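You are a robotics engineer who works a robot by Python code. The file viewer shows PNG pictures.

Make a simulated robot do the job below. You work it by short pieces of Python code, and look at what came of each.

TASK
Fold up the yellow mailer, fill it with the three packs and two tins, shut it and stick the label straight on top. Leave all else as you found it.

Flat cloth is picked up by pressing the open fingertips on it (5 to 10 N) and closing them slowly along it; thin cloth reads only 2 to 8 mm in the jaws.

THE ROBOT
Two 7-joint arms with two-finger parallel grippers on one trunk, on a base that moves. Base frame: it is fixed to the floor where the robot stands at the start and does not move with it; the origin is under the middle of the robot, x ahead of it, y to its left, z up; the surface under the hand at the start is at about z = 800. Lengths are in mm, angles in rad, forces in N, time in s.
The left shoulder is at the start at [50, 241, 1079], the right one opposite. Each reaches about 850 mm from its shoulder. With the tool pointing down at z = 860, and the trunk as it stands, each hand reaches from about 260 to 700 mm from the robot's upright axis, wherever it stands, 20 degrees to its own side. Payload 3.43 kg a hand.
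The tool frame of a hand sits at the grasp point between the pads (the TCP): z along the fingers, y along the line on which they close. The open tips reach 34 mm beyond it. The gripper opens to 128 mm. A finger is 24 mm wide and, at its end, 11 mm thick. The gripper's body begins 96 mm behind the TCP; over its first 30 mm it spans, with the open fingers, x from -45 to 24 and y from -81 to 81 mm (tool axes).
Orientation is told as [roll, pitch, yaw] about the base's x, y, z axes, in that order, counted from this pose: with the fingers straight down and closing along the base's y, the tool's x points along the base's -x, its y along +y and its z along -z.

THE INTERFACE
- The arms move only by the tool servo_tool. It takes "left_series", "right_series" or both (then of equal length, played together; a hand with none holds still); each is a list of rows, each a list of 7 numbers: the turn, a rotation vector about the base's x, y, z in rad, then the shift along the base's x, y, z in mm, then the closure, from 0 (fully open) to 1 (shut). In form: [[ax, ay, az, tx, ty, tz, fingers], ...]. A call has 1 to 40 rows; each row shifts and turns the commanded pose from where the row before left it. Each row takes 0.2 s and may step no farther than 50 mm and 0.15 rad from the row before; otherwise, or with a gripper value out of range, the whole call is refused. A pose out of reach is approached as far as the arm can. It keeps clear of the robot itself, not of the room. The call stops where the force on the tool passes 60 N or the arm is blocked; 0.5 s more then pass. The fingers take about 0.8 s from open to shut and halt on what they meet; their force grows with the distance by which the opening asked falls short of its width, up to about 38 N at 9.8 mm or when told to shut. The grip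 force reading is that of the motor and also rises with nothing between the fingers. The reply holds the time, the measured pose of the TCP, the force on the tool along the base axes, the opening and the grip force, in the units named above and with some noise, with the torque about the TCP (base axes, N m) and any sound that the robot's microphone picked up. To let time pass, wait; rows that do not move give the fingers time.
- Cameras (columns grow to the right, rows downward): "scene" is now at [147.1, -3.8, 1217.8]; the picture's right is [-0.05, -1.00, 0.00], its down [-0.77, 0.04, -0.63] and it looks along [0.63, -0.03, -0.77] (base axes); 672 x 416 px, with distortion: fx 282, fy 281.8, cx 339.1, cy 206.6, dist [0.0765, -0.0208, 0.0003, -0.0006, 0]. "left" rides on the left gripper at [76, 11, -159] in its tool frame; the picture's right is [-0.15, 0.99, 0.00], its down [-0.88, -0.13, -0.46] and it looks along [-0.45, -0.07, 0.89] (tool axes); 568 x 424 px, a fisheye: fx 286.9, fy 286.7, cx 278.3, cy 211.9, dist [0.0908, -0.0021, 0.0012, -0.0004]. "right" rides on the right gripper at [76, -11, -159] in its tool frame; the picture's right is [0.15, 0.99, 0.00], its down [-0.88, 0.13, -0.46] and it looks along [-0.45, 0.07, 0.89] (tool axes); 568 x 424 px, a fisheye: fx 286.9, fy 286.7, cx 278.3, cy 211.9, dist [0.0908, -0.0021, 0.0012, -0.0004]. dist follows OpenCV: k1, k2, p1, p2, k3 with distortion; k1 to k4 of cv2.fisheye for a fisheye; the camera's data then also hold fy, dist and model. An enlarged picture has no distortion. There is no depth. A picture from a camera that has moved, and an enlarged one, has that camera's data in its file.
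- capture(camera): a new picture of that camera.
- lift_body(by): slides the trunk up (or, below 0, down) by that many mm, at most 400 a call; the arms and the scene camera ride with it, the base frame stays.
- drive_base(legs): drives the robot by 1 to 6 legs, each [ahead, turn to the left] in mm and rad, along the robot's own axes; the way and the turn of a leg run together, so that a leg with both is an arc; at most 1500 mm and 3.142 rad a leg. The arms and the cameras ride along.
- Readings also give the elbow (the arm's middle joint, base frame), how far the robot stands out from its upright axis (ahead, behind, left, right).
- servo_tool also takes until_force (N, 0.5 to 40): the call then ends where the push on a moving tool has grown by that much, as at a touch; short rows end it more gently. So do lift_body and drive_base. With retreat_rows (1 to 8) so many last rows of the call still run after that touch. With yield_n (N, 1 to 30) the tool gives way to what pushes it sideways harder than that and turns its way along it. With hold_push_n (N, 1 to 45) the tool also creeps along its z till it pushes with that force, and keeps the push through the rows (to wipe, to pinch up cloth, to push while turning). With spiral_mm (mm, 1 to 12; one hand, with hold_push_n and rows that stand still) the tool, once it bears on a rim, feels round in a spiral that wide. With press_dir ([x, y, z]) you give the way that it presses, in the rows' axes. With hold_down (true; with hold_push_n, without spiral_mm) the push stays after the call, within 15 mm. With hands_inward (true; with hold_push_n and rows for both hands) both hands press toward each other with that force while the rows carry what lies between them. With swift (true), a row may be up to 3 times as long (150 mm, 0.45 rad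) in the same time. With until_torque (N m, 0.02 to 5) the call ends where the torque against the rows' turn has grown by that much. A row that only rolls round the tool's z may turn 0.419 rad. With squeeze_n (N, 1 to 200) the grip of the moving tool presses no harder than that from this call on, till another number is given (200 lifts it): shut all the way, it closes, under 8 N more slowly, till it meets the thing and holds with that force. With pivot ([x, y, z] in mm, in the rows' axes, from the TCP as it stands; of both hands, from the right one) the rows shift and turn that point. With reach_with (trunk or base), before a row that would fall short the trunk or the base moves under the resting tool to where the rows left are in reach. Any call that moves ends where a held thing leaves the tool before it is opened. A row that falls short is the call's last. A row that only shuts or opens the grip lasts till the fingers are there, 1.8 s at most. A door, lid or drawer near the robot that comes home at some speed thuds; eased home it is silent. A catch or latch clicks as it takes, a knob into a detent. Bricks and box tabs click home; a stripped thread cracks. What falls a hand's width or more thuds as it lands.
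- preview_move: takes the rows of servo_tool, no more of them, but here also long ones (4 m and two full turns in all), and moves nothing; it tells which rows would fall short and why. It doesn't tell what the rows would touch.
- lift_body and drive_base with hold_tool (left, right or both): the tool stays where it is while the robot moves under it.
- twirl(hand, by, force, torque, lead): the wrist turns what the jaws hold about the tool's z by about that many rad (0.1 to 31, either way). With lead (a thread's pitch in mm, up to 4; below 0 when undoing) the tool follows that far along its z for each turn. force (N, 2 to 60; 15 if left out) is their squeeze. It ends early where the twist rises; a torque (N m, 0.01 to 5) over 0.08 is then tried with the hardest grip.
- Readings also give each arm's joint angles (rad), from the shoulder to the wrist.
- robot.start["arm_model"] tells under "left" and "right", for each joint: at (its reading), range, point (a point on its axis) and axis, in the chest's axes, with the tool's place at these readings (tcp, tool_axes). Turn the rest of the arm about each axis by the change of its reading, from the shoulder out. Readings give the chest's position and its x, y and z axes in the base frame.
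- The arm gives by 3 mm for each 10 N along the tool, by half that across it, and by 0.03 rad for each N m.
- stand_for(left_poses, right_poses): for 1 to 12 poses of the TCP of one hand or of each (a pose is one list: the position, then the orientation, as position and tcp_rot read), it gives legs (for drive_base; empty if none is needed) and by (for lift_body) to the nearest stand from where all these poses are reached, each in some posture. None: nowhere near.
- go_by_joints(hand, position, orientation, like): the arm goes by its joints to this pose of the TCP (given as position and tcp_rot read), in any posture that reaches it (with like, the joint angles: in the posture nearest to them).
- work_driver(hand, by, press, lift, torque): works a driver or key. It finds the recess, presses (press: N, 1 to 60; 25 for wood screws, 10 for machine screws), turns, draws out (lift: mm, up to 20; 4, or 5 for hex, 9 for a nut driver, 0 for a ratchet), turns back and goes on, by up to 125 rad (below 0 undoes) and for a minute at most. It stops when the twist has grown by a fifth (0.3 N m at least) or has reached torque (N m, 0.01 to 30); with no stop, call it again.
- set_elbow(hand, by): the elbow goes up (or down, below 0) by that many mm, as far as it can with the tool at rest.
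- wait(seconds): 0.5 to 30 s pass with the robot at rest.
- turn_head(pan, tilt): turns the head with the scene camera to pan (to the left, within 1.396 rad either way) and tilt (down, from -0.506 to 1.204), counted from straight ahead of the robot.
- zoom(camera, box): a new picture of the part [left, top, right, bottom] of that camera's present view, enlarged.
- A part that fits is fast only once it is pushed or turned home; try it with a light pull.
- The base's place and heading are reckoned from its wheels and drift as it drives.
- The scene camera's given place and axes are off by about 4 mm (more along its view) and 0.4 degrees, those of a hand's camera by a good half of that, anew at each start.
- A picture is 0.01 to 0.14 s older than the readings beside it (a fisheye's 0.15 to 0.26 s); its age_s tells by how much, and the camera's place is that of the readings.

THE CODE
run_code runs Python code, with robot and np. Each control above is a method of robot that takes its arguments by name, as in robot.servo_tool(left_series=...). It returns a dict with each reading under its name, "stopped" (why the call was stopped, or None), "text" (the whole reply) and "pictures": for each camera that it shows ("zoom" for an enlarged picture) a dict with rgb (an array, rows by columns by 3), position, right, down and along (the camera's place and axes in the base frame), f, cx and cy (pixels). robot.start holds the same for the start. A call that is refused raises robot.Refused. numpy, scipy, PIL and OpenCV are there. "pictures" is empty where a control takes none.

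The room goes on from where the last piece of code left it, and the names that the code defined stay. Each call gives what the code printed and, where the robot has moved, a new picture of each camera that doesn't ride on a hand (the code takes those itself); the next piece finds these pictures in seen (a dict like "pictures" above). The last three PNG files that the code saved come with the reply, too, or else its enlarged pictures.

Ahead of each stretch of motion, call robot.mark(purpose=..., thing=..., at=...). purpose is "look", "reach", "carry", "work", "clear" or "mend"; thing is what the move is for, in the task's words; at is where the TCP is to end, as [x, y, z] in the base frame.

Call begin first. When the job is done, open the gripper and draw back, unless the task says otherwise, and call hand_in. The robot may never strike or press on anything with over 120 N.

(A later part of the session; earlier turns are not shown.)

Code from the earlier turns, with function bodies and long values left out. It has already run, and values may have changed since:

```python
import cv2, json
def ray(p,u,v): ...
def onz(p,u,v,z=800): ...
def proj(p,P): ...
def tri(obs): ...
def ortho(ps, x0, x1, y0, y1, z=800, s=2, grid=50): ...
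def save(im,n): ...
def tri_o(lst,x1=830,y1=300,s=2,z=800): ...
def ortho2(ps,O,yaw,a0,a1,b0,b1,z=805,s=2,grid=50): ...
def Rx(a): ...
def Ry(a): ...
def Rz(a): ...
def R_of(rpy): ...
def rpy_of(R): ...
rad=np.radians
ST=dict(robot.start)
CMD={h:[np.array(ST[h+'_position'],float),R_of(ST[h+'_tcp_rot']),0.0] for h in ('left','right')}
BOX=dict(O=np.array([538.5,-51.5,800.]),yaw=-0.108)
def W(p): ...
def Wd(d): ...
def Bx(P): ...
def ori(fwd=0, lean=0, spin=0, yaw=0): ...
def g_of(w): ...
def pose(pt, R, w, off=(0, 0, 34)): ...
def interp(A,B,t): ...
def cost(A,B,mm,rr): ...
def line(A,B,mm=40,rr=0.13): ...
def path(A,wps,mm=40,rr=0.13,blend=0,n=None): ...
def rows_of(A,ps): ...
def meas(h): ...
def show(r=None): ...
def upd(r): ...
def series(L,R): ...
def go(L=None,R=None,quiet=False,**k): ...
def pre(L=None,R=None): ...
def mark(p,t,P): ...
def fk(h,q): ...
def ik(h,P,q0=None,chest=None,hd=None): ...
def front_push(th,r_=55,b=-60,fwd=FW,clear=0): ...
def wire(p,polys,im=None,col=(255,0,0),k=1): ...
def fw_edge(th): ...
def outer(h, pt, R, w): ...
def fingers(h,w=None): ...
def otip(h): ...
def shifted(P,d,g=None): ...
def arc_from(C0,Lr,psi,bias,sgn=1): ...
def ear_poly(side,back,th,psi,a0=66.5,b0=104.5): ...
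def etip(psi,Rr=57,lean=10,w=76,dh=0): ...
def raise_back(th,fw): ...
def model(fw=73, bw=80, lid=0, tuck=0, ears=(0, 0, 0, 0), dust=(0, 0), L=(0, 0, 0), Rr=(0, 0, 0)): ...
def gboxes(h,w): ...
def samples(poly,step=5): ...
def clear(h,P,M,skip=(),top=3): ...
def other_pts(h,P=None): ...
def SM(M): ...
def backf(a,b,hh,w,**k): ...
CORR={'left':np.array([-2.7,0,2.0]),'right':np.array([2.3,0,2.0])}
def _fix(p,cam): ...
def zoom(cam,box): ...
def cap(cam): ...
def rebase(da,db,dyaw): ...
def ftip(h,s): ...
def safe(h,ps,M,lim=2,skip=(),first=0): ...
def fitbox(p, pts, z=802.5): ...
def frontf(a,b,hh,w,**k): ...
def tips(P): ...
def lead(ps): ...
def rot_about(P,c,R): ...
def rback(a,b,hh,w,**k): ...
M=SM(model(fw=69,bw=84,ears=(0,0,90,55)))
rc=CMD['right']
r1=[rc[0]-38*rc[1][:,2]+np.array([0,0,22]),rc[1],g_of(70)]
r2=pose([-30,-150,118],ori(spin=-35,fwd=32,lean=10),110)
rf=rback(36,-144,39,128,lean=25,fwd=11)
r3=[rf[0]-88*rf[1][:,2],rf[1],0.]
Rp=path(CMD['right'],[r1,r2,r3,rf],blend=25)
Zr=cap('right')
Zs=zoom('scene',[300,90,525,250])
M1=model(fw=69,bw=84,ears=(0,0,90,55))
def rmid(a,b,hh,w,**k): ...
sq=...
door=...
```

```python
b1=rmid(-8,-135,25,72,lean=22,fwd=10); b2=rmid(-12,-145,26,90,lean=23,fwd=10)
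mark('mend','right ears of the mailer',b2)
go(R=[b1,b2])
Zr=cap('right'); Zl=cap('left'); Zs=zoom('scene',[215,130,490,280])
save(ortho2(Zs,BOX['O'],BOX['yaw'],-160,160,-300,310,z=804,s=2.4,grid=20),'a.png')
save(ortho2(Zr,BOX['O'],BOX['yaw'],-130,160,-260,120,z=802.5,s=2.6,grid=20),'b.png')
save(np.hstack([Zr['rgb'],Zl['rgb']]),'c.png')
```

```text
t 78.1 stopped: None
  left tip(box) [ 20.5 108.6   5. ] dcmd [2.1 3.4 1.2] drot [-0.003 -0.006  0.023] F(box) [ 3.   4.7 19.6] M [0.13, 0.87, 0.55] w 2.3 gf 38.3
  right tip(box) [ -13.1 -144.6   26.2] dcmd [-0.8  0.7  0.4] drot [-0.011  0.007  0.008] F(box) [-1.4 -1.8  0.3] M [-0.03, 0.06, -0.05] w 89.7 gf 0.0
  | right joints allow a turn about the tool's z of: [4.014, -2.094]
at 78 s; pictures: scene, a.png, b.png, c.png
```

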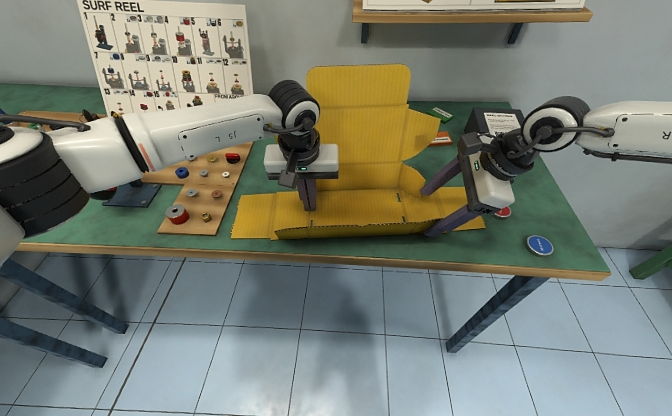

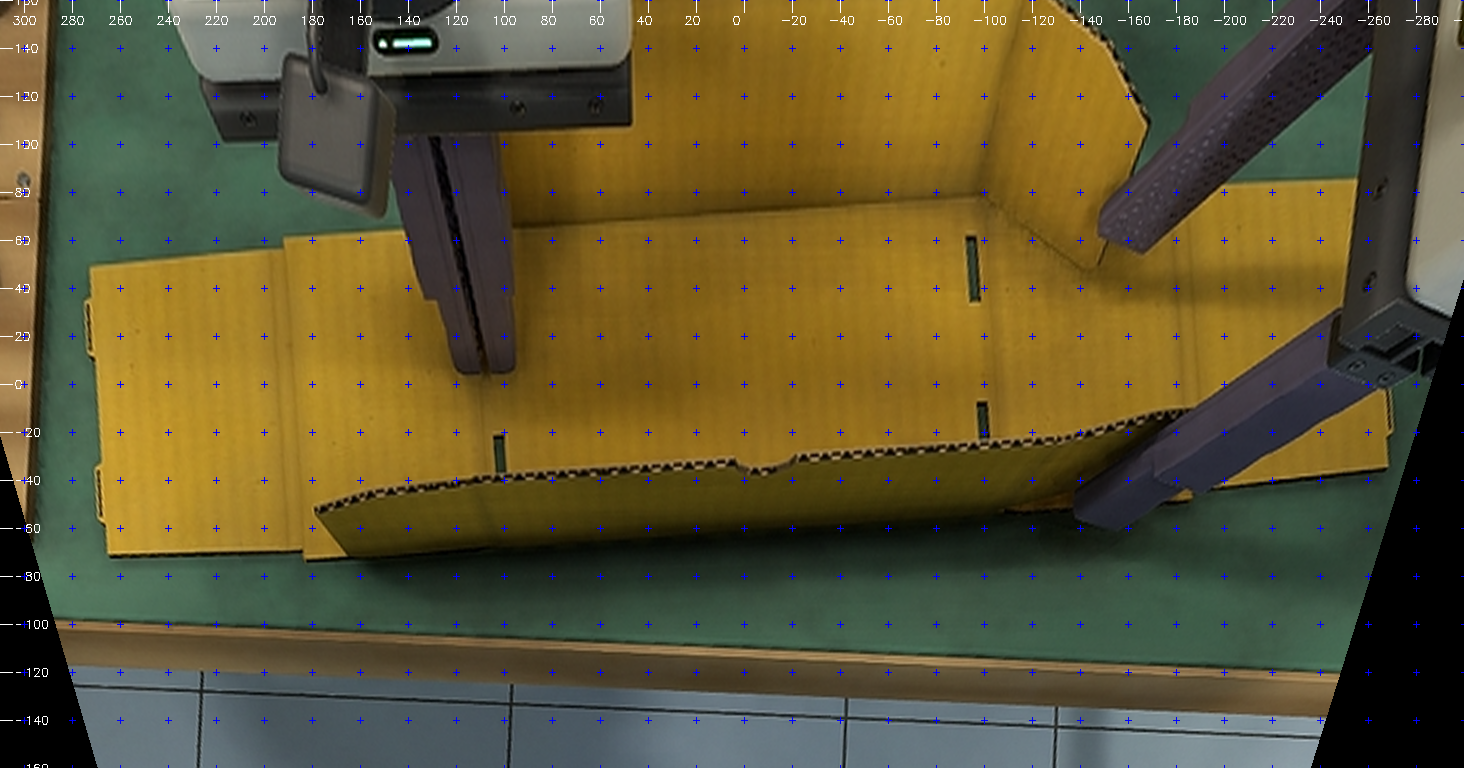

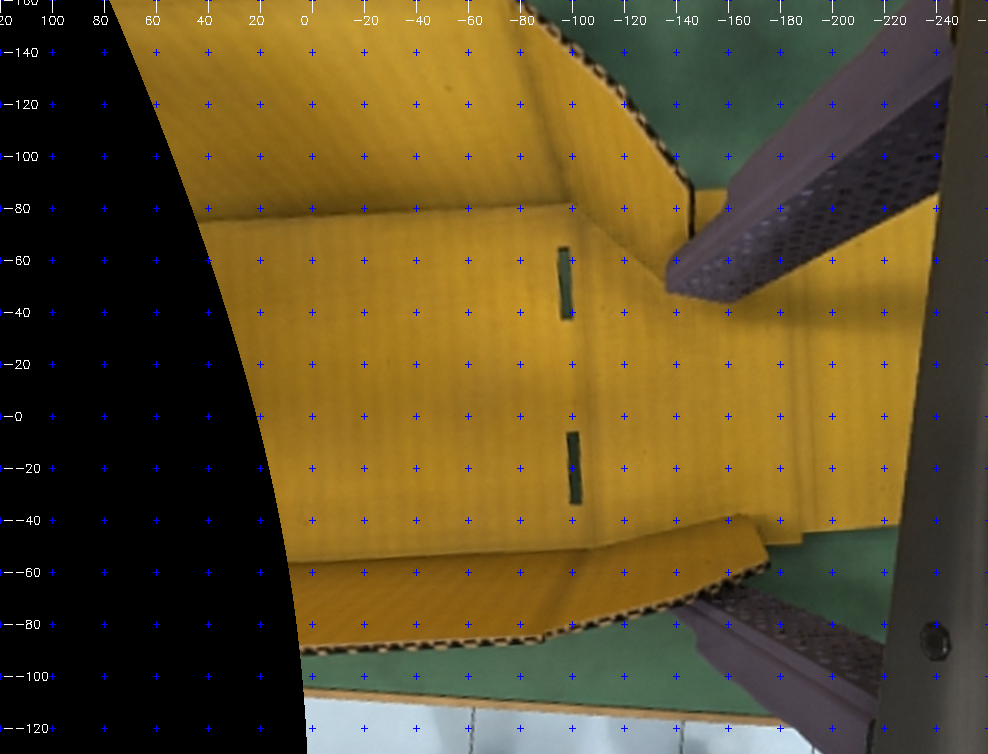

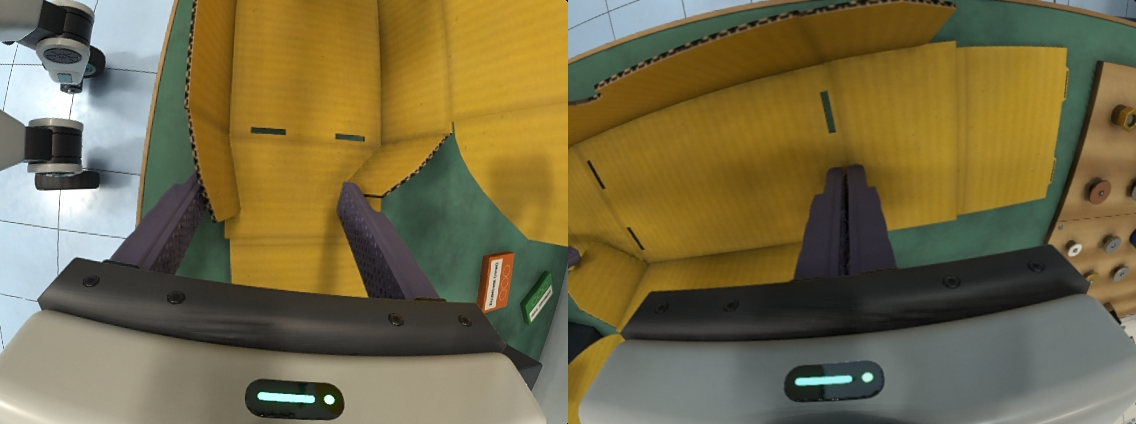

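```python
rebase(9.3,2.3,0.055)
Zs=zoom('scene',[250,50,520,260])
M1=model(fw=76,bw=86,ears=(0,8,90,40))
save(wire(Zs,list(M1.values())+fingers('right')+fingers('left'),k=2),'a.png')
save(np.hstack([wire(Zr,list(M1.values())+fingers('right'),k=1.5),wire(Zl,list(M1.values())+fingers('left'),k=1.5)]),'b.png')
print(ftip('right',-1),ftip('right',1),ftip('left',1))
```

```text
[ -74.5 -140.4   19.3] [  13.6 -150.5   33.1] [ 17.  106.6   5. ]
at 78 s; pictures: a.png, b.png
```

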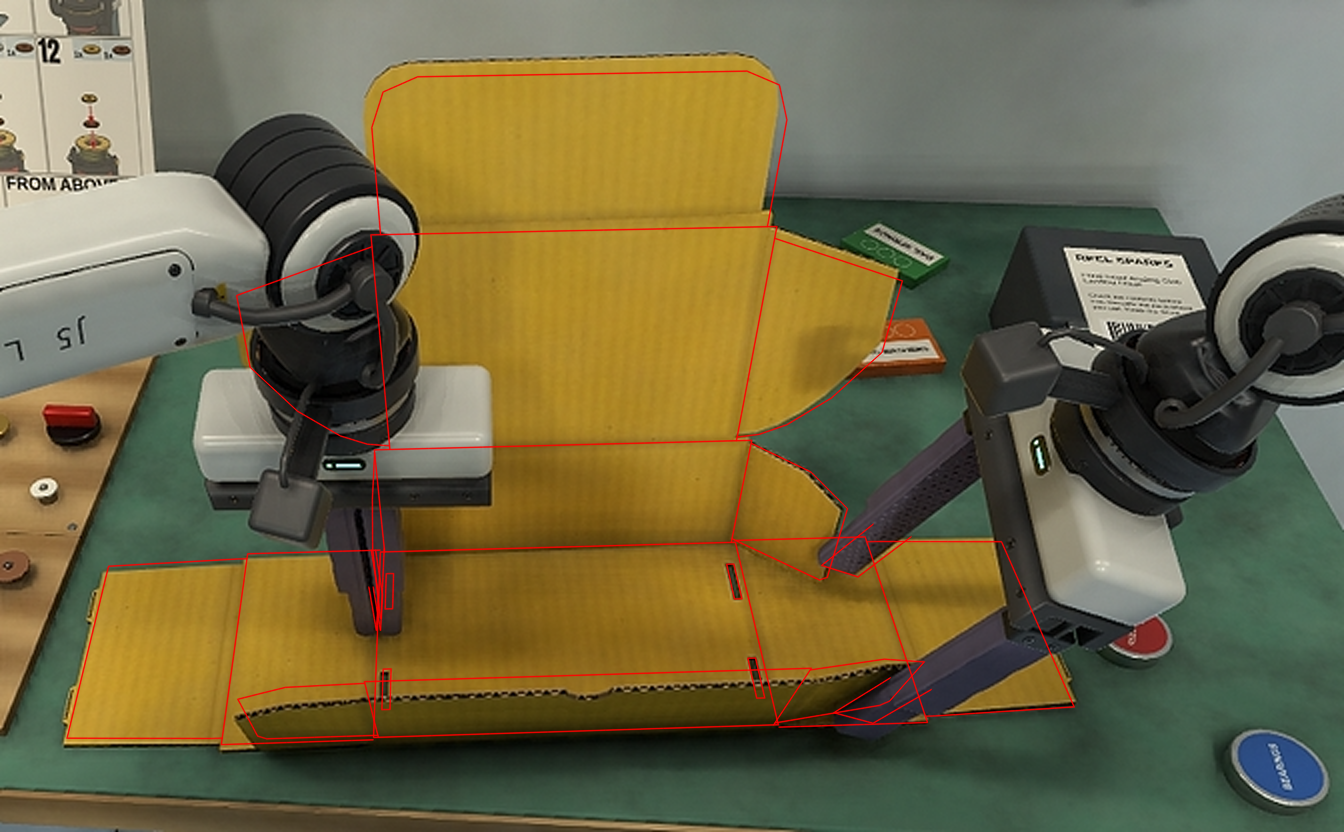

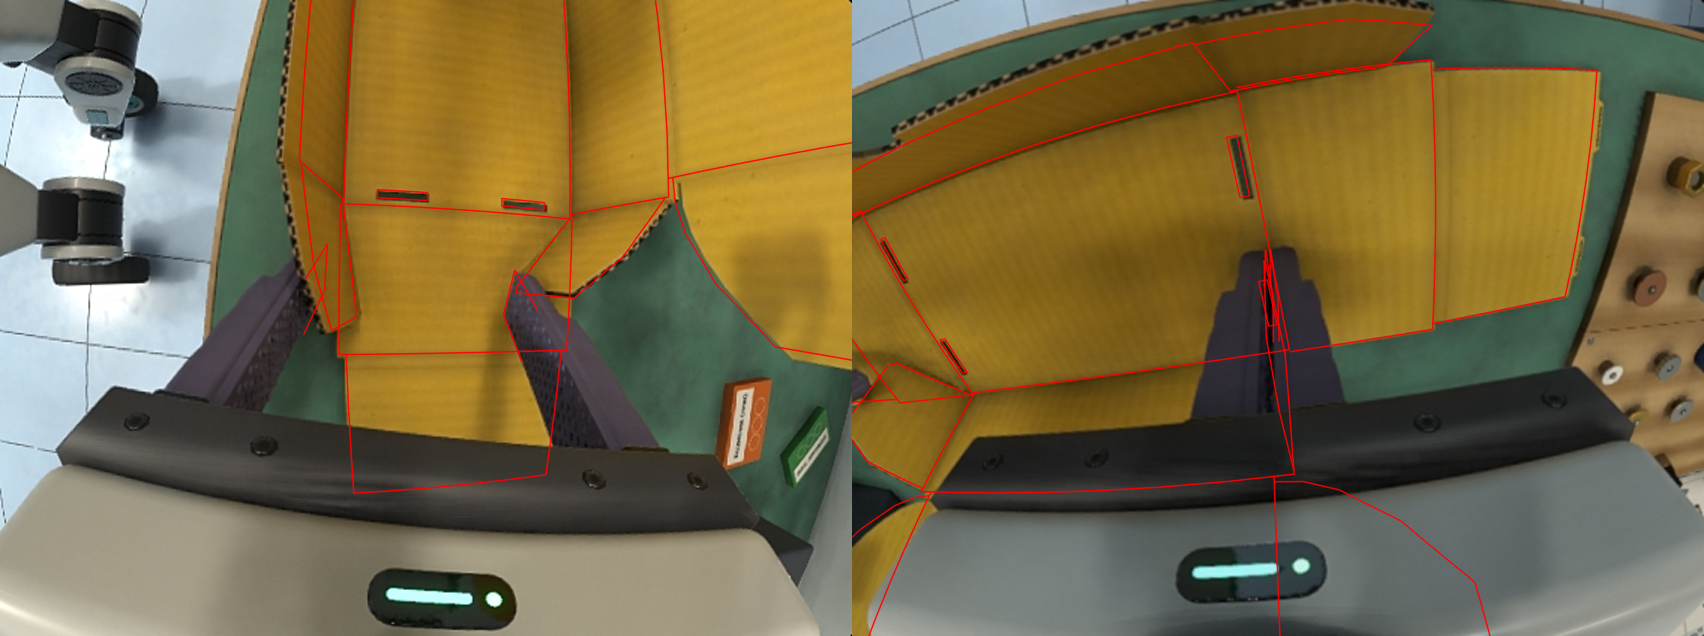

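```python
def two(h,Pf,Pb,lean):
    Pf=np.array(Pf,float);Pb=np.array(Pb,float); d=Pb-Pf; w=np.linalg.norm(d); y=d/w*(1 if h=='right' else -1)
    z=np.array([0,np.sin(rad(lean)),-np.cos(rad(lean))]); z-=y*(z@y); z/=np.linalg.norm(z)
    R=Rz(BOX['yaw'])@np.stack([np.cross(y,z),y,z],1)
    return pose((Pf+Pb)/2,R,min(w,128))
M=SM(model(fw=72,bw=84,ears=(0,8,90,45))); M['L']=other_pts('left')
ws=[two('right',(-80,-160,19),(12,-172,33),24),two('right',(-82,-163,18),(42,-172,37),25),two('right',(-82,-162,18),(43,-157,37),25)]
Rp=[interp(CMD['right'],ws[0],0.5),ws[0],ws[0],interp(ws[0],ws[1],0.6),ws[1],ws[1],ws[2]]
if safe('right',Rp,M,lim=-3,first=2):
    mark('mend','right ears of the mailer',ws[-1]); go(R=Rp); print(ftip('right',-1),ftip('right',1))
    Zr=cap('right'); Zs=zoom('scene',[320,120,500,250]); M1=model(fw=72,bw=84,ears=(0,8,90,45))
    save(np.hstack([wire(Zr,list(M1.values())+fingers('right'),k=1.5)[:624],wire(Zs,list(M1.values())+fingers('right'),k=1.5)]),'a.png')
```

```text
[(5, 'be-1', 'tip+'), (11, 'fe-1', 'tip-'), (11, 'fe-1', 'tip-'), (12, 'fe-1', 'tip-'), (13, 'fe-1', 'tip-'), (13, 'fe-1', 'tip-'), (10, 'be-1', 'tip+')]
every row is in reach
t 80.1 stopped: None
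  left tip(box) [ 16.1 102.6   3. ] dcmd [ 1.4  0.5 -0.8] drot [-0.003 -0.007  0.003] F(box) [ 4.2  2.3 18.6] M [0.19, 0.8, 0.12] w 2.1 gf 38.4
  right tip(box) [ -19.1 -159.    29.3] dcmd [0.5 0.5 1.8] drot [-0.002 -0.003  0.01 ] F(box) [-0.3 -0.1 -0.6] M [0.02, -0.01, 0.0] w 125.9 gf 0.1
  | right joints allow a turn about the tool's z of: [4.363, -1.745]
[ -81.2 -162.1   19.6] [  43.  -155.9   38.9]
at 80 s; pictures: scene, a.png
```

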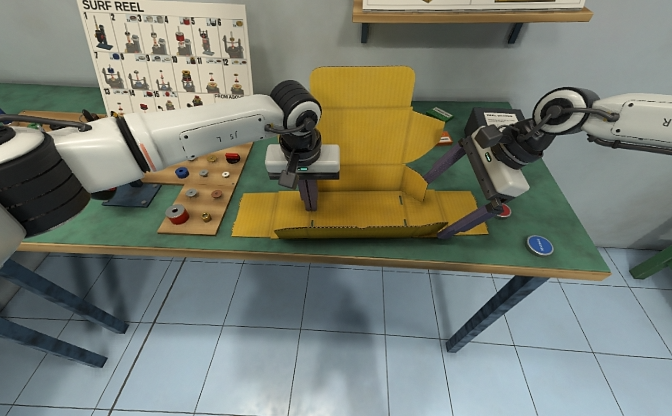

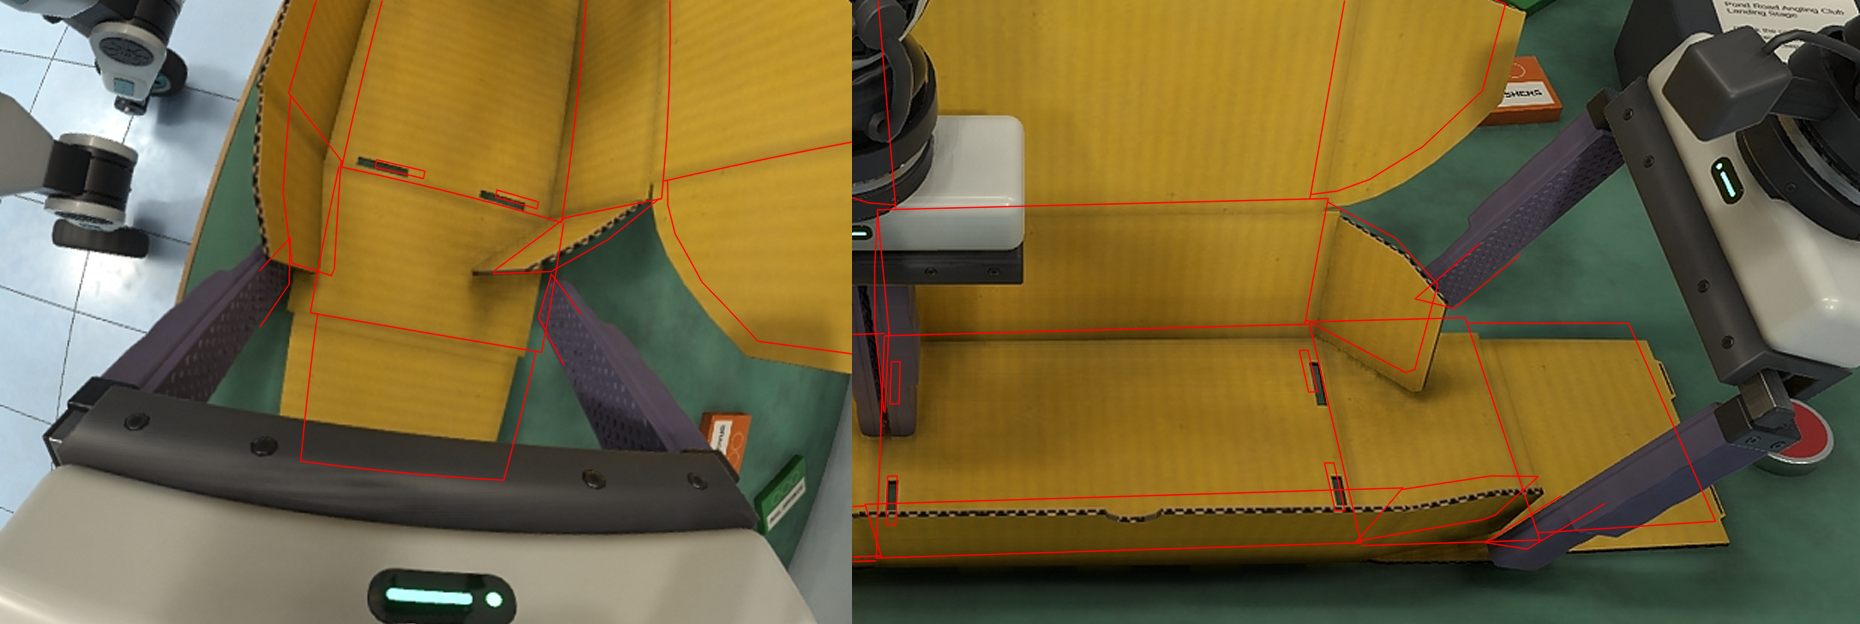

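```python
def slots(p,z=802.5,which=((1,1),(1,-1),(-1,1),(-1,-1)),rng=22,s=4):
    out=[]
    for sd,fb in which:
        a,b=35*fb,100.5*sd
        im=ortho2(p,BOX['O'],BOX['yaw'],a-14-rng,a+14+rng,b-rng,b+rng,z=z,s=s,grid=0).astype(float)
        m=((im[...,0]<0.55*np.median(im[...,0]))&(im.sum(2)>0)).astype(np.uint8)
        n,lab,stt,cen=cv2.connectedComponentsWithStats(m)
        for i in range(1,n):
            w_,h_=stt[i,2]/s,stt[i,3]/s
            if 24<h_<31 and 2<w_<9.5:
                out.append(((a+14+rng-cen[i][1]/s,b+rng-cen[i][0]/s),(a,b)))
    return out
def fit2(prs,apply=True):
    X=np.array([q for q,_ in prs]); Y=np.array([q for _,q in prs],float)
    xc,yc=X.mean(0),Y.mean(0); Hm=(Y-yc).T@(X-xc); th=np.arctan2(Hm[0,1]-Hm[1,0],Hm[0,0]+Hm[1,1])
    Rm=Rz(th)[:2,:2]; t=xc-Rm@yc; print('fit',t.round(1),round(th,4),'res',(X-(Y@Rm.T+t)).round(1).tolist())
    if apply: rebase(t[0],t[1],th)
Zl=cap('left')
sl=slots(Zl); sr=slots(Zr); ss=slots(zoom('scene',[290,170,430,245]),z=804)
for x in (sl,sr,ss): print([(np.round(a,1).tolist(),b) for a,b in x])
fit2([x for x in sl if x[1][1]>0]+[x for x in sr if x[1][1]<0])
print(ftip('right',-1),ftip('right',1))
M1=model(fw=70,bw=84,ears=(0,10,90,50))
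save(np.hstack([wire(Zr,list(M1.values())+fingers('right'),k=1.5)[:624],wire(Zs,list(M1.values())+fingers('right'),k=1.5)]),'a.png')
```

```text
[([-36.3, 100.1], (-35, 100.5)), ([26.5, -105.2], (35, -100.5)), ([-43.2, -102.9], (-35, -100.5))]
[([26.3, -103.3], (35, -100.5)), ([-44.5, -101.5], (-35, -100.5))]
[([25.2, -103.5], (35, -100.5))]
fit [-5.3 -1.9] -0.0378 res [[0.1, 0.2], [0.4, 0.3], [-0.5, -0.5]]
[ -69.8 -163.    19.6] [  54.1 -152.1   38.9]
at 80 s; pictures: a.png
```

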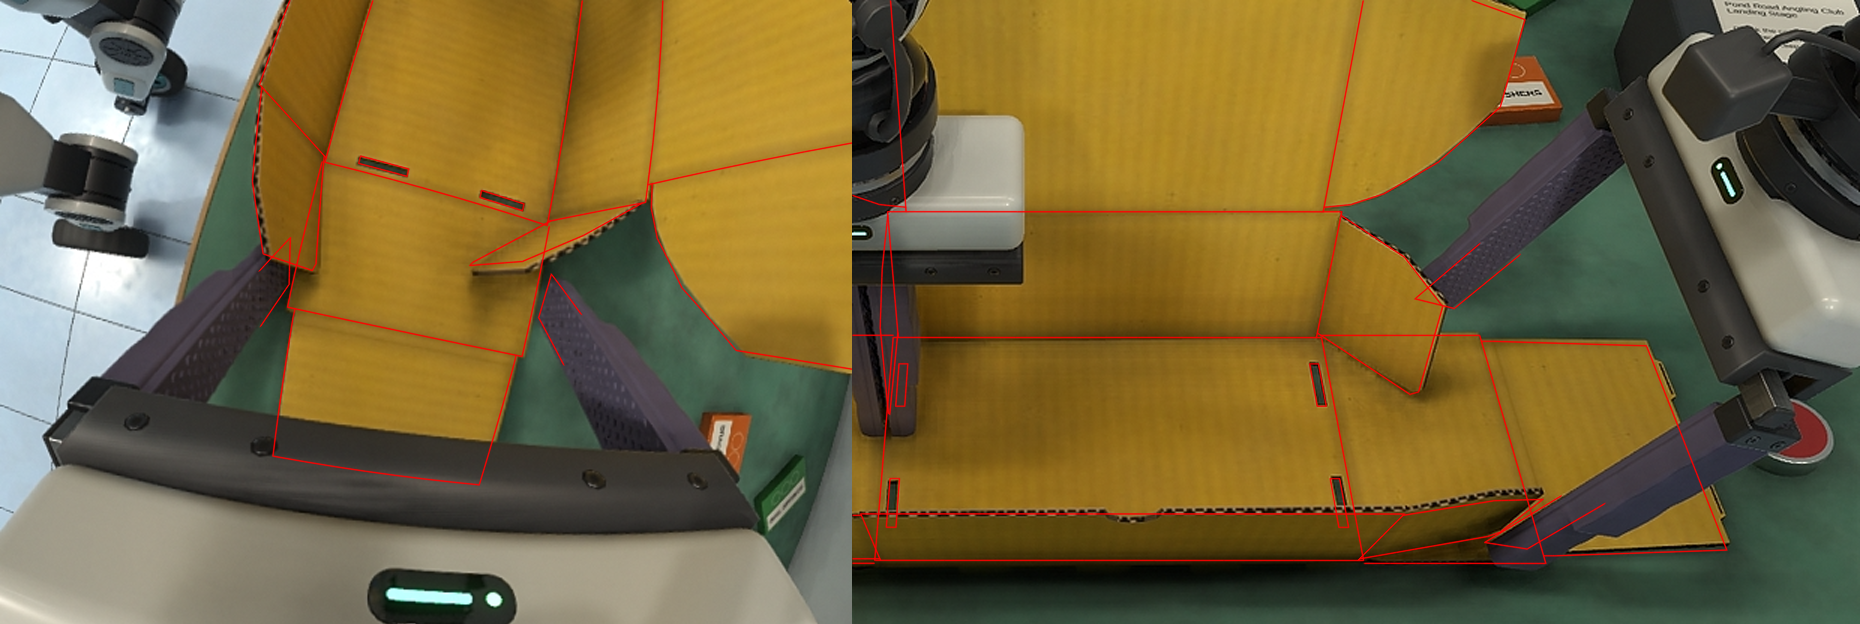

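```python
M=SM(model(fw=72,bw=84,ears=(0,8,90,45))); M['L']=other_pts('left')
seq=[((-62,-162,18),(48,-148,36),25),((-49,-158,18),(43,-143,33),24),((-38,-149,18),(39,-138,31),23),((-30,-136,18),(36,-130,29),22),((-27,-120,18),(35,-118,29),21)]
ps=[two('right',*s) for s in seq]
Rp=[]; A=CMD['right']
for p in ps: Rp+=[interp(A,p,0.5),p]; A=p
if safe('right',Rp,M,lim=2,skip=('be-1','fe-1')):
    mark('work','right ears of the mailer',ps[-1]); go(R=lead(Rp),until_force=9); print(ftip('right',-1),ftip('right',1))
    Zr=cap('right'); Zs=zoom('scene',[320,120,500,250]); M1=model(fw=74,bw=84,ears=(0,85,90,90))
    save(np.hstack([wire(Zr,list(M1.values())+fingers('right'),k=1.5)[:624],wire(Zs,list(M1.values())+fingers('right'),k=1.5)]),'a.png')
```

```text
[(10, 'o-1', 'tip-'), (9, 'o-1', 'tip-'), (9, 'o-1', 'tip-'), (9, 'o-1', 'tip-'), (9, 'o-1', 'tip-'), (9, 'o-1', 'tip-'), (10, 'o-1', 'tip-'), (9, 'o-1', 'tip-'), (9, 'o-1', 'tip-'), (9, 'o-1', 'tip-')]
every row is in reach
t 82.8 stopped: None
  left tip(box) [ 17.4 105.2   3. ] dcmd [ 1.3  0.6 -0.8] drot [-0.005 -0.009  0.004] F(box) [ 4.1  2.3 18.7] M [0.16, 0.72, 0.18] w 2.1 gf 37.7
  right tip(box) [   3.4 -118.3   24. ] dcmd [-0.5  0.8  0.6] drot [-0.005 -0.     0.01 ] F(box) [-0.3 -2.   0.1] M [-0.1, -0.01, -0.01] w 63.1 gf 0.0
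  | right joints allow a turn about the tool's z of: [4.189, -2.094]
[ -27.6 -119.6   18.5] [  34.4 -116.9   29.6]
at 83 s; pictures: scene, a.png
```

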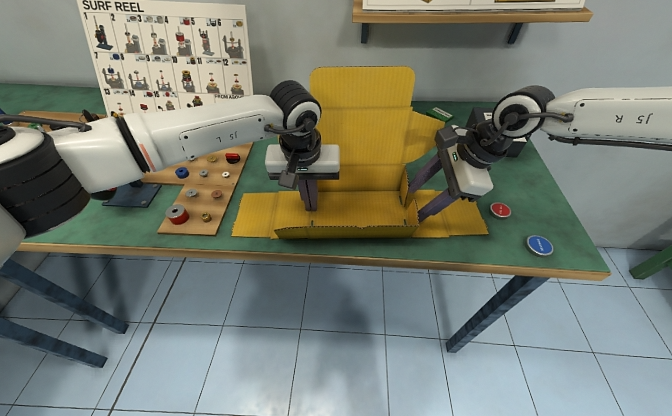

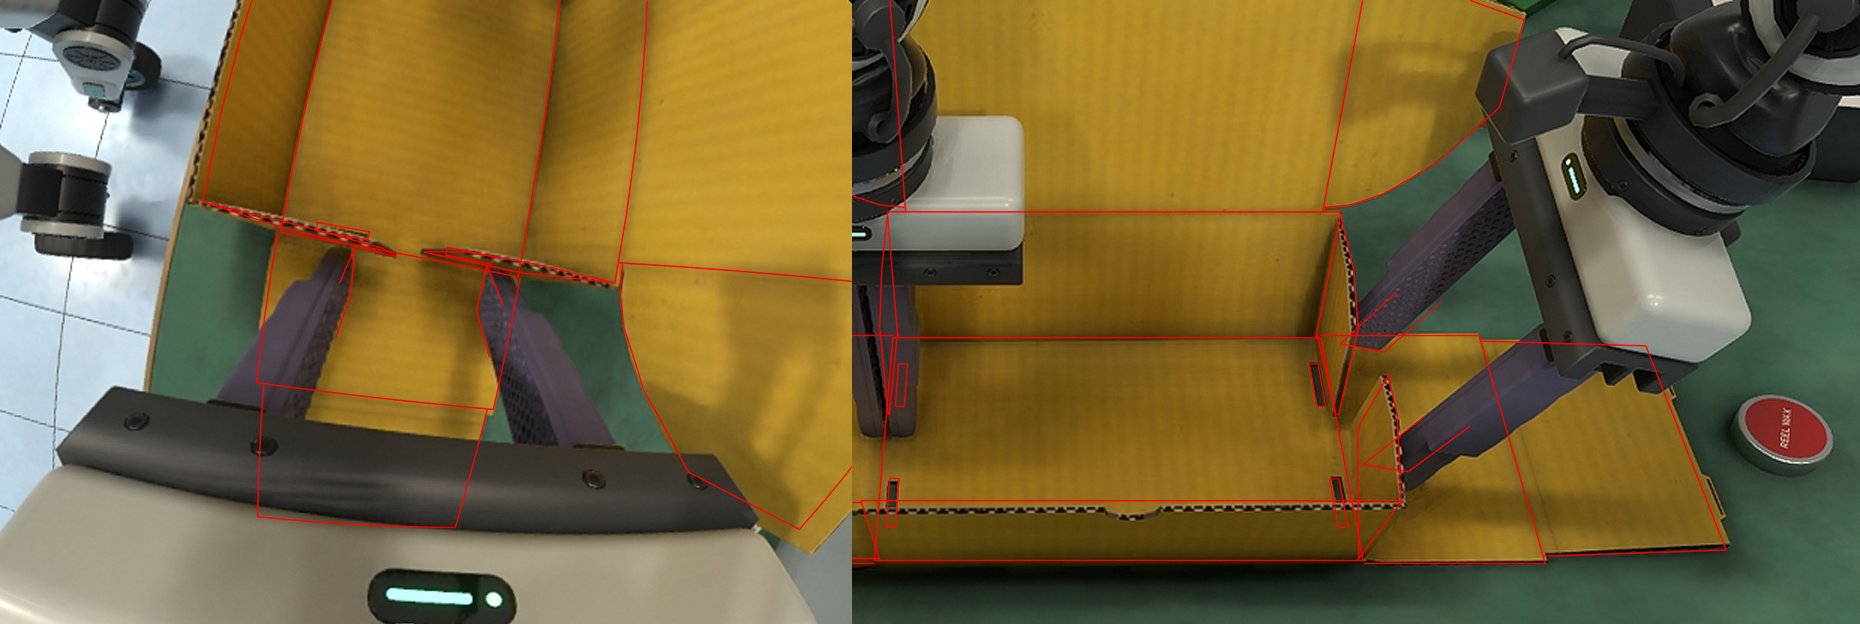

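```python
seq=[((-28,-104,23),(33,-104,32),20),((-29,-90,23),(33,-90,32),18),((-32,-77,22),(35,-77,32),16),((-37,-68,21),(39,-68,32),15),((-41,-66,21),(43,-66,32),15)]
ps=[two('right',*s) for s in seq]
Rp=[]; A=CMD['right']
for p in ps: Rp+=[interp(A,p,0.5),p]; A=p
if safe('right',Rp,M,lim=2,skip=('be-1','fe-1')):
    mark('work','right ears of the mailer',ps[-1]); go(R=lead(Rp),until_force=10); print(ftip('right',-1),ftip('right',1))
    Zr=cap('right'); Zs=zoom('scene',[320,120,500,250]); M1=model(fw=62,bw=84,ears=(0,155,90,160))
    save(np.hstack([wire(Zr,list(M1.values())+fingers('right'),k=1.5)[:624],wire(Zs,list(M1.values())+fingers('right'),k=1.5)]),'a.png')
```

```text
[(12, 'o-1', 'tip-'), (15, 'o-1', 'tip-'), (15, 'base', 'tip-'), (15, 'base', 'tip-'), (15, 'base', 'tip-'), (15, 'base', 'tip-'), (14, 'base', 'tip-'), (14, 'base', 'tip-'), (14, 'base', 'tip-'), (14, 'b', 'tip+')]
every row is in reach
t 86.6 stopped: None
  left tip(box) [ 17.3 105.1   3. ] dcmd [ 1.2  0.5 -0.8] drot [-0.003 -0.008  0.003] F(box) [ 3.9  0.4 18.4] M [0.16, 0.84, -0.02] w 2.1 gf 37.6
  right tip(box) [  0.  -64.9  27. ] dcmd [-0.9  1.2  0.6] drot [-0.004  0.001  0.007] F(box) [ 0.3 -2.2  0.6] M [-0.04, -0.01, 0.0] w 85.0 gf 0.0
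  | right joints allow a turn about the tool's z of: [3.84, -2.269]
[-42.1 -65.3  21.5] [ 42.2 -64.6  32.5]
at 87 s; pictures: scene, a.png
```

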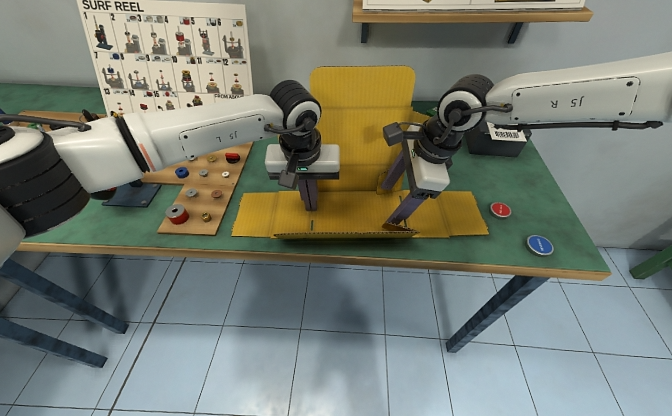

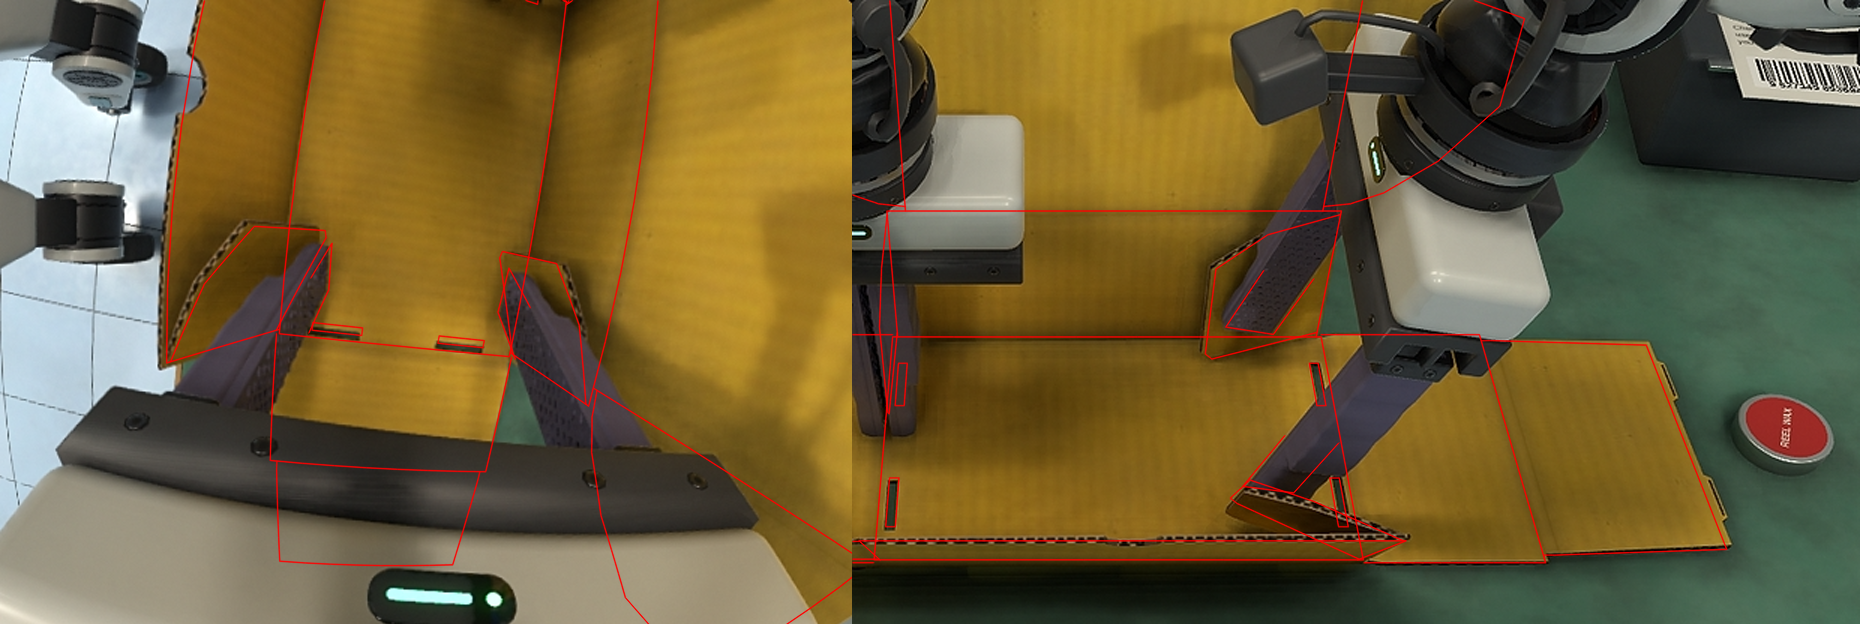

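```python
Zt=zoom('scene',[470,185,570,265])
def circle_top(p,col,z,box):
    im=ortho2(p,BOX['O'],BOX['yaw'],box[0],box[1],box[2],box[3],z=z,s=4,grid=0).astype(float)
    r_,g_,b_=im[...,0],im[...,1],im[...,2]
    m=((r_>1.8*g_)&(r_>90)) if col=='r' else ((b_>1.5*r_)&(b_>1.15*g_)&(b_>80))
    n,lab,stt,cen=cv2.connectedComponentsWithStats(m.astype(np.uint8)); i=1+np.argmax(stt[1:,4])
    x,y,w_,h_=stt[i,:4]; return np.array([box[1]-(y+h_/2)/4,box[3]-(x+w_/2)/4]),w_/4,h_/4
print(circle_top(Zt,'r',816,(-60,100,-380,-270)),circle_top(Zt,'b',816,(-120,30,-450,-320)))
M=SM(model(fw=70,bw=84,ears=(0,80,90,82))); M['L']=other_pts('left')
o1=two('right',(-31,-85,22),(31,-85,32),17); o2=two('right',(-30,-120,23),(30,-120,33),20); o3=two('right',(-30,-160,28),(30,-160,37),20)
e0=outer('right',[-4,-274,32],ori(lean=4),128)
o4=pose([-2,-205,45],ori(spin=-50,lean=10,fwd=4),100)
Rp=path(CMD['right'],[o1,o2],mm=20)+path(o2,[o3,o4,e0],blend=20)
print([tips(p) for p in Rp])
ok=safe('right',Rp[4:],M,lim=4) if False else None
print([clear('right',p,M,top=1)[0] for p in Rp]); pre(R=Rp)
```

```text
(array([  -2.75 , -307.625]), np.float64(35.25), np.float64(35.0)) (array([ -90.875, -349.75 ]), np.float64(39.5), np.float64(39.25))
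[[[-32.0, -84.0, 22.0], [32.0, -84.0, 32.0]], [[-31.0, -102.0, 22.0], [31.0, -102.0, 32.0]], [[-30.0, -120.0, 23.0], [30.0, -120.0, 33.0]], [[-32.0, -157.0, 27.0], [31.0, -154.0, 38.0]], [[-35.0, -176.0, 29.0], [33.0, -164.0, 41.0]], [[-38.0, -191.0, 31.0], [35.0, -168.0, 45.0]], [[-40.0, -205.0, 32.0], [36.0, -170.0, 48.0]], [[-40.0, -218.0, 33.0], [36.0, -170.0, 50.0]], [[-40.0, -229.0, 34.0], [35.0, -169.0, 50.0]], [[-38.0, -239.0, 34.0], [32.0, -166.0, 51.0]], [[-34.0, -248.0, 34.0], [29.0, -162.0, 50.0]], [[-30.0, -255.0, 34.0], [24.0, -158.0, 49.0]], [[-25.0, -261.0, 33.0], [18.0, -154.0, 47.0]], [[-19.0, -266.0, 33.0], [11.0, -151.0, 45.0]], [[-12.0, -271.0, 32.0], [4.0, -148.0, 43.0]], [[-4.0, -274.0, 32.0], [-4.0, -146.0, 41.0]]]
[(-5, 'fe-1', 'fin-'), (-6, 'be-1', 'tip+'), (-1, 'be-1', 'tip+'), (19, 'o-1', 'tip-'), (22, 'i-1', 'tip-'), (24, 'i-1', 'tip-'), (26, 'i-1', 'tip-'), (27, 'i-1', 'tip-'), (28, 'i-1', 'tip-'), (29, 'i-1', 'tip-'), (29, 'd-1', 'rail'), (29, 'i-1', 'tip-'), (26, 'be-1', 'tip+'), (25, 'be-1', 'tip+'), (22, 'fe-1', 'tip+'), (20, 'fe-1', 'tip+')]
every row is in reach
at 87 s; pictures: scene, 234_zoom.png
```

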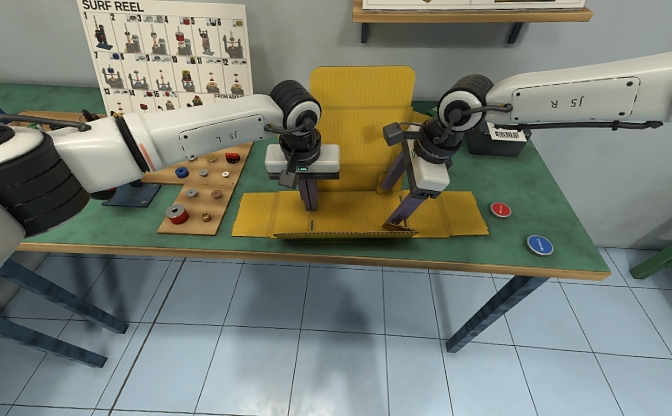

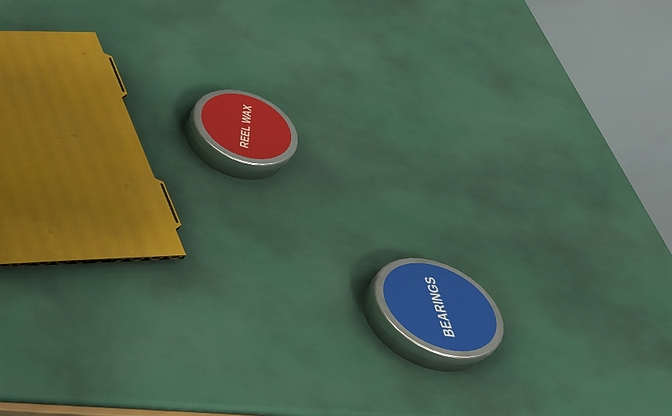

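```python
mark('reach','right side flap of the mailer',e0)
go(R=lead(Rp)); print(ftip('right',-1),ftip('right',1))
Zr=cap('right'); Zl=cap('left'); Zs=zoom('scene',[320,120,520,250])
sl=slots(Zl); sr=slots(Zr); fit2([x for x in sl if x[1][1]>0]+[x for x in sr if x[1][1]<0])
M1=model(fw=69,bw=84,ears=(0,80,90,82))
save(np.hstack([wire(Zr,list(M1.values())+fingers('right'),k=1.5)[:624],wire(Zs,list(M1.values())+fingers('right'),k=1.5)]),'a.png')
Z2=zoom('right',[60,90,220,250])
save(np.hstack([ortho2(Z2,BOX['O'],BOX['yaw'],-60,70,-340,-240,z=z,s=6,grid=10) for z in (802.5,815)]),'b.png')
```

```text
t 90.3 stopped: None
  left tip(box) [ 17.1 104.9   3. ] dcmd [ 1.   0.2 -0.8] drot [-0.003 -0.008  0.003] F(box) [ 4.4  1.  20.5] M [0.22, 0.89, 0.05] w 2.1 gf 37.8
  right tip(box) [  -4.  -208.9   36.9] dcmd [-0.2  1.4  0.4] drot [-0.006 -0.005  0.012] F(box) [-0.2  0.4 -1.7] M [0.01, 0.02, 0.04] w 128.0 gf 0.0
  | right joints allow a turn about the tool's z of: [5.585, -0.524]
[  -3.2 -272.8   32.8] [  -4.8 -145.    41. ]
fit [-0.1 -1.1] 0.0006 res [[-0.0, 1.3], [0.0, -1.3]]
at 90 s; pictures: scene, a.png, b.png
```

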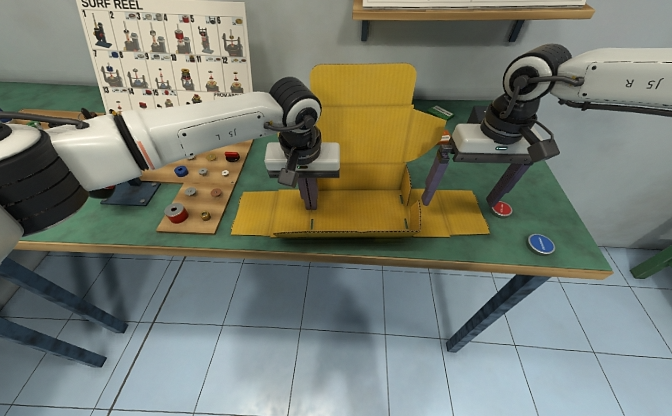

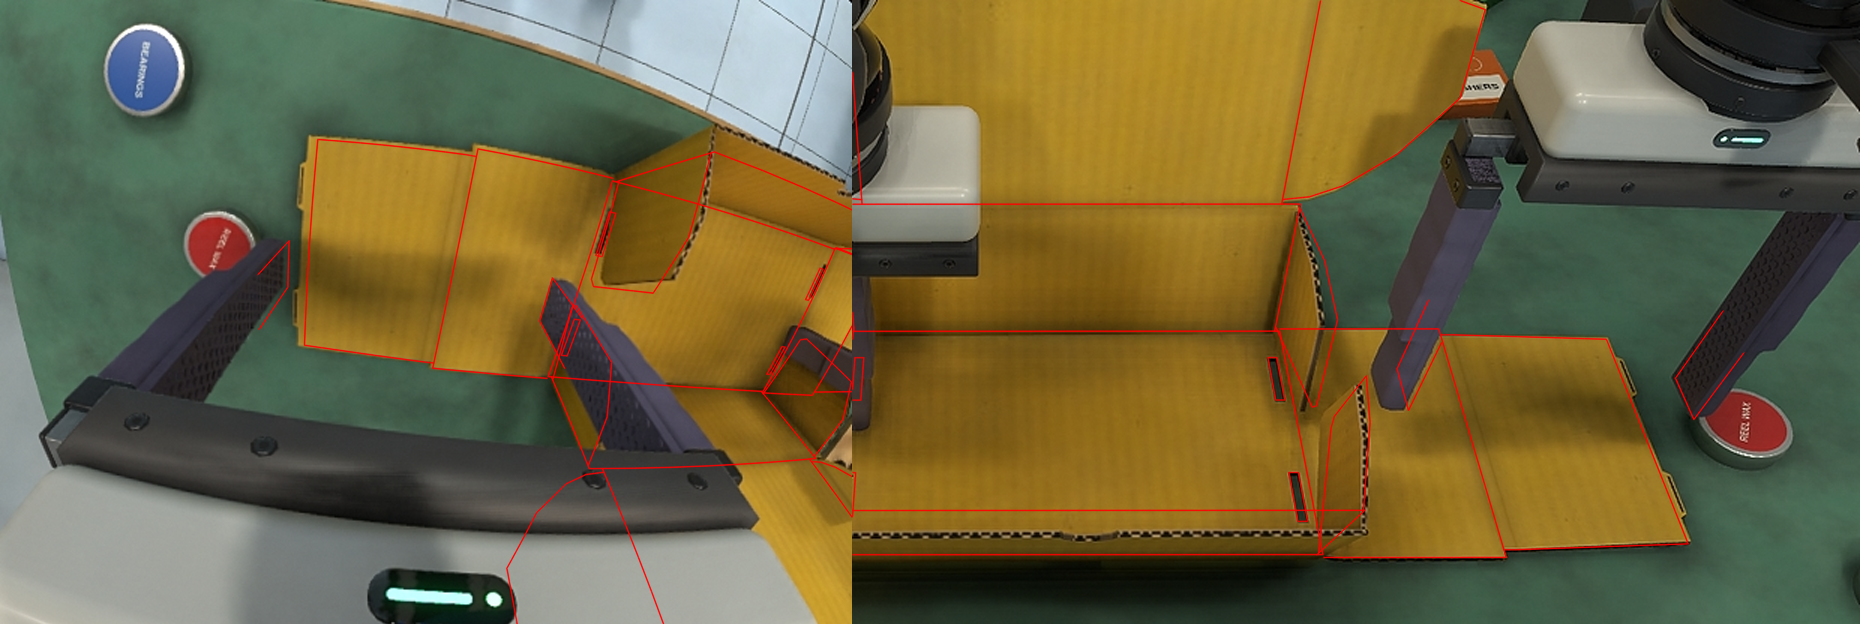

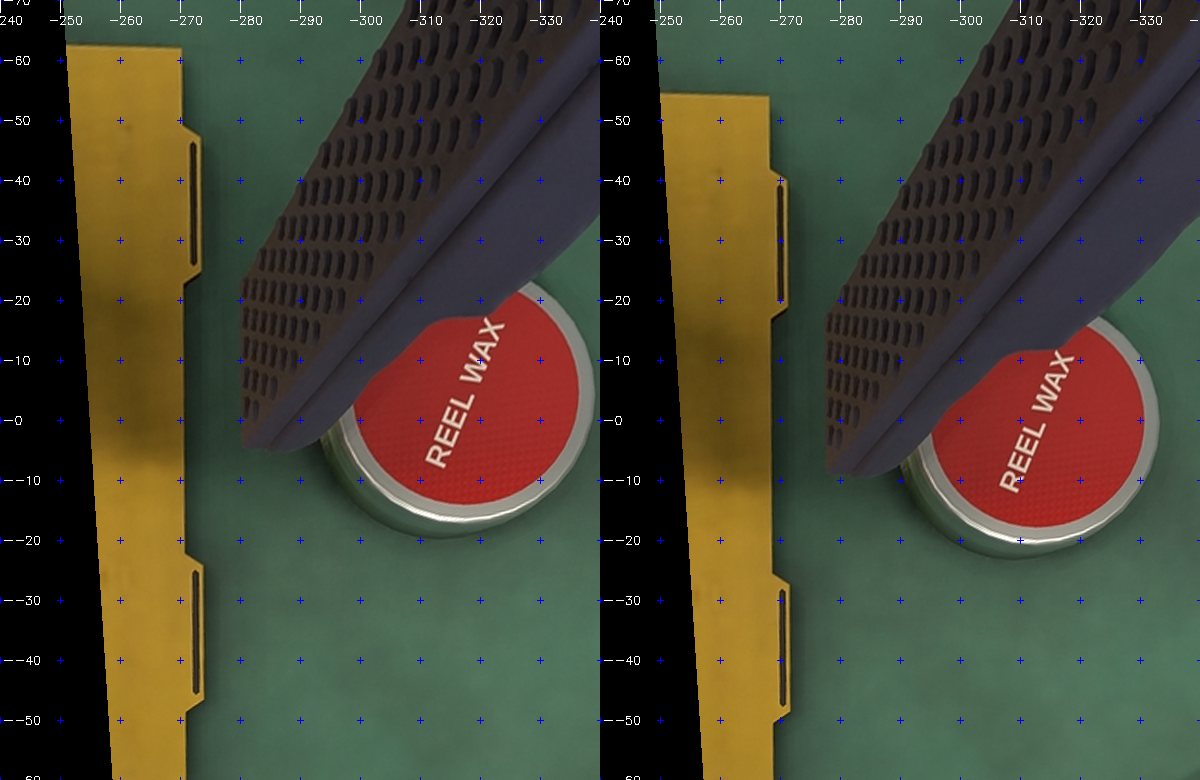

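```python
c=CMD['right']; e1=shifted(c,[2,-1,-25]); e2=shifted(c,[2,-1,-36])
mark('reach','right side flap of the mailer',e2)
go(R=[e1]+path(e1,[e2],mm=2),until_force=2.5,quiet=True); print(ftip('right',-1))
go(R=path(CMD['right'],[shifted(CMD['right'],[0,12,-0.2])],mm=1.5),until_force=2.5); print(ftip('right',-1))
save(np.hstack([zoom('right',[130,110,250,230])['rgb'][:416],zoom('scene',[455,180,525,230])['rgb']]),'a.png')
```

```text
t 92.9 stopped: stopped in row 7 (right hand): the force on the tool changed by as much as was asked; the commanded pose now lies on the row's line, as far along as the tool got
  left tip(box) [ 17.3 105.9   3. ] dcmd [ 1.   0.2 -0.8] drot [-0.003 -0.008  0.001] F(box) [ 4.4  1.2 19.7] M [0.18, 0.81, 0.03] w 2.1 gf 38.1
  right tip(box) [ 1.000e-01 -2.073e+02  4.500e+00] dcmd [0. 0. 0.] drot [0. 0. 0.] F(box) [-0.6 -0.8  0.9] M [-0.07, 0.05, -0.05] w 128.0 gf 0.1
  | right joints allow a turn about the tool's z of: [5.585, -0.524]
  | stopped in row 7 (right hand): the force on the tool changed by as much as was asked; the commanded pose now lies on the row's line, as far along as the tool got
[   0.6 -271.2    0.4]
t 94.5 stopped: stopped in row 5 (right hand): the force on the tool changed by as much as was asked; the commanded pose now lies on the row's line, as far along as the tool got
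  left tip(box) [ 17.2 105.8   3. ] dcmd [ 0.9  0.1 -0.8] drot [-0.003 -0.008  0.001] F(box) [ 3.3  1.1 18.4] M [0.16, 0.64, -0.05] w 2.1 gf 38.3
  right tip(box) [  -1.4 -203.3    4.9] dcmd [0. 0. 0.] drot [0. 0. 0.] F(box) [ 0.4 -0.3  0.8] M [-0.11, -0.02, 0.04] w 128.0 gf 0.1
  | right joints allow a turn about the tool's z of: [5.585, -0.524]
  | stopped in row 5 (right hand): the force on the tool changed by as much as was asked; the commanded pose now lies on the row's line, as far along as the tool got
[  -0.8 -267.1    0.9]
at 95 s; pictures: scene, a.png
```

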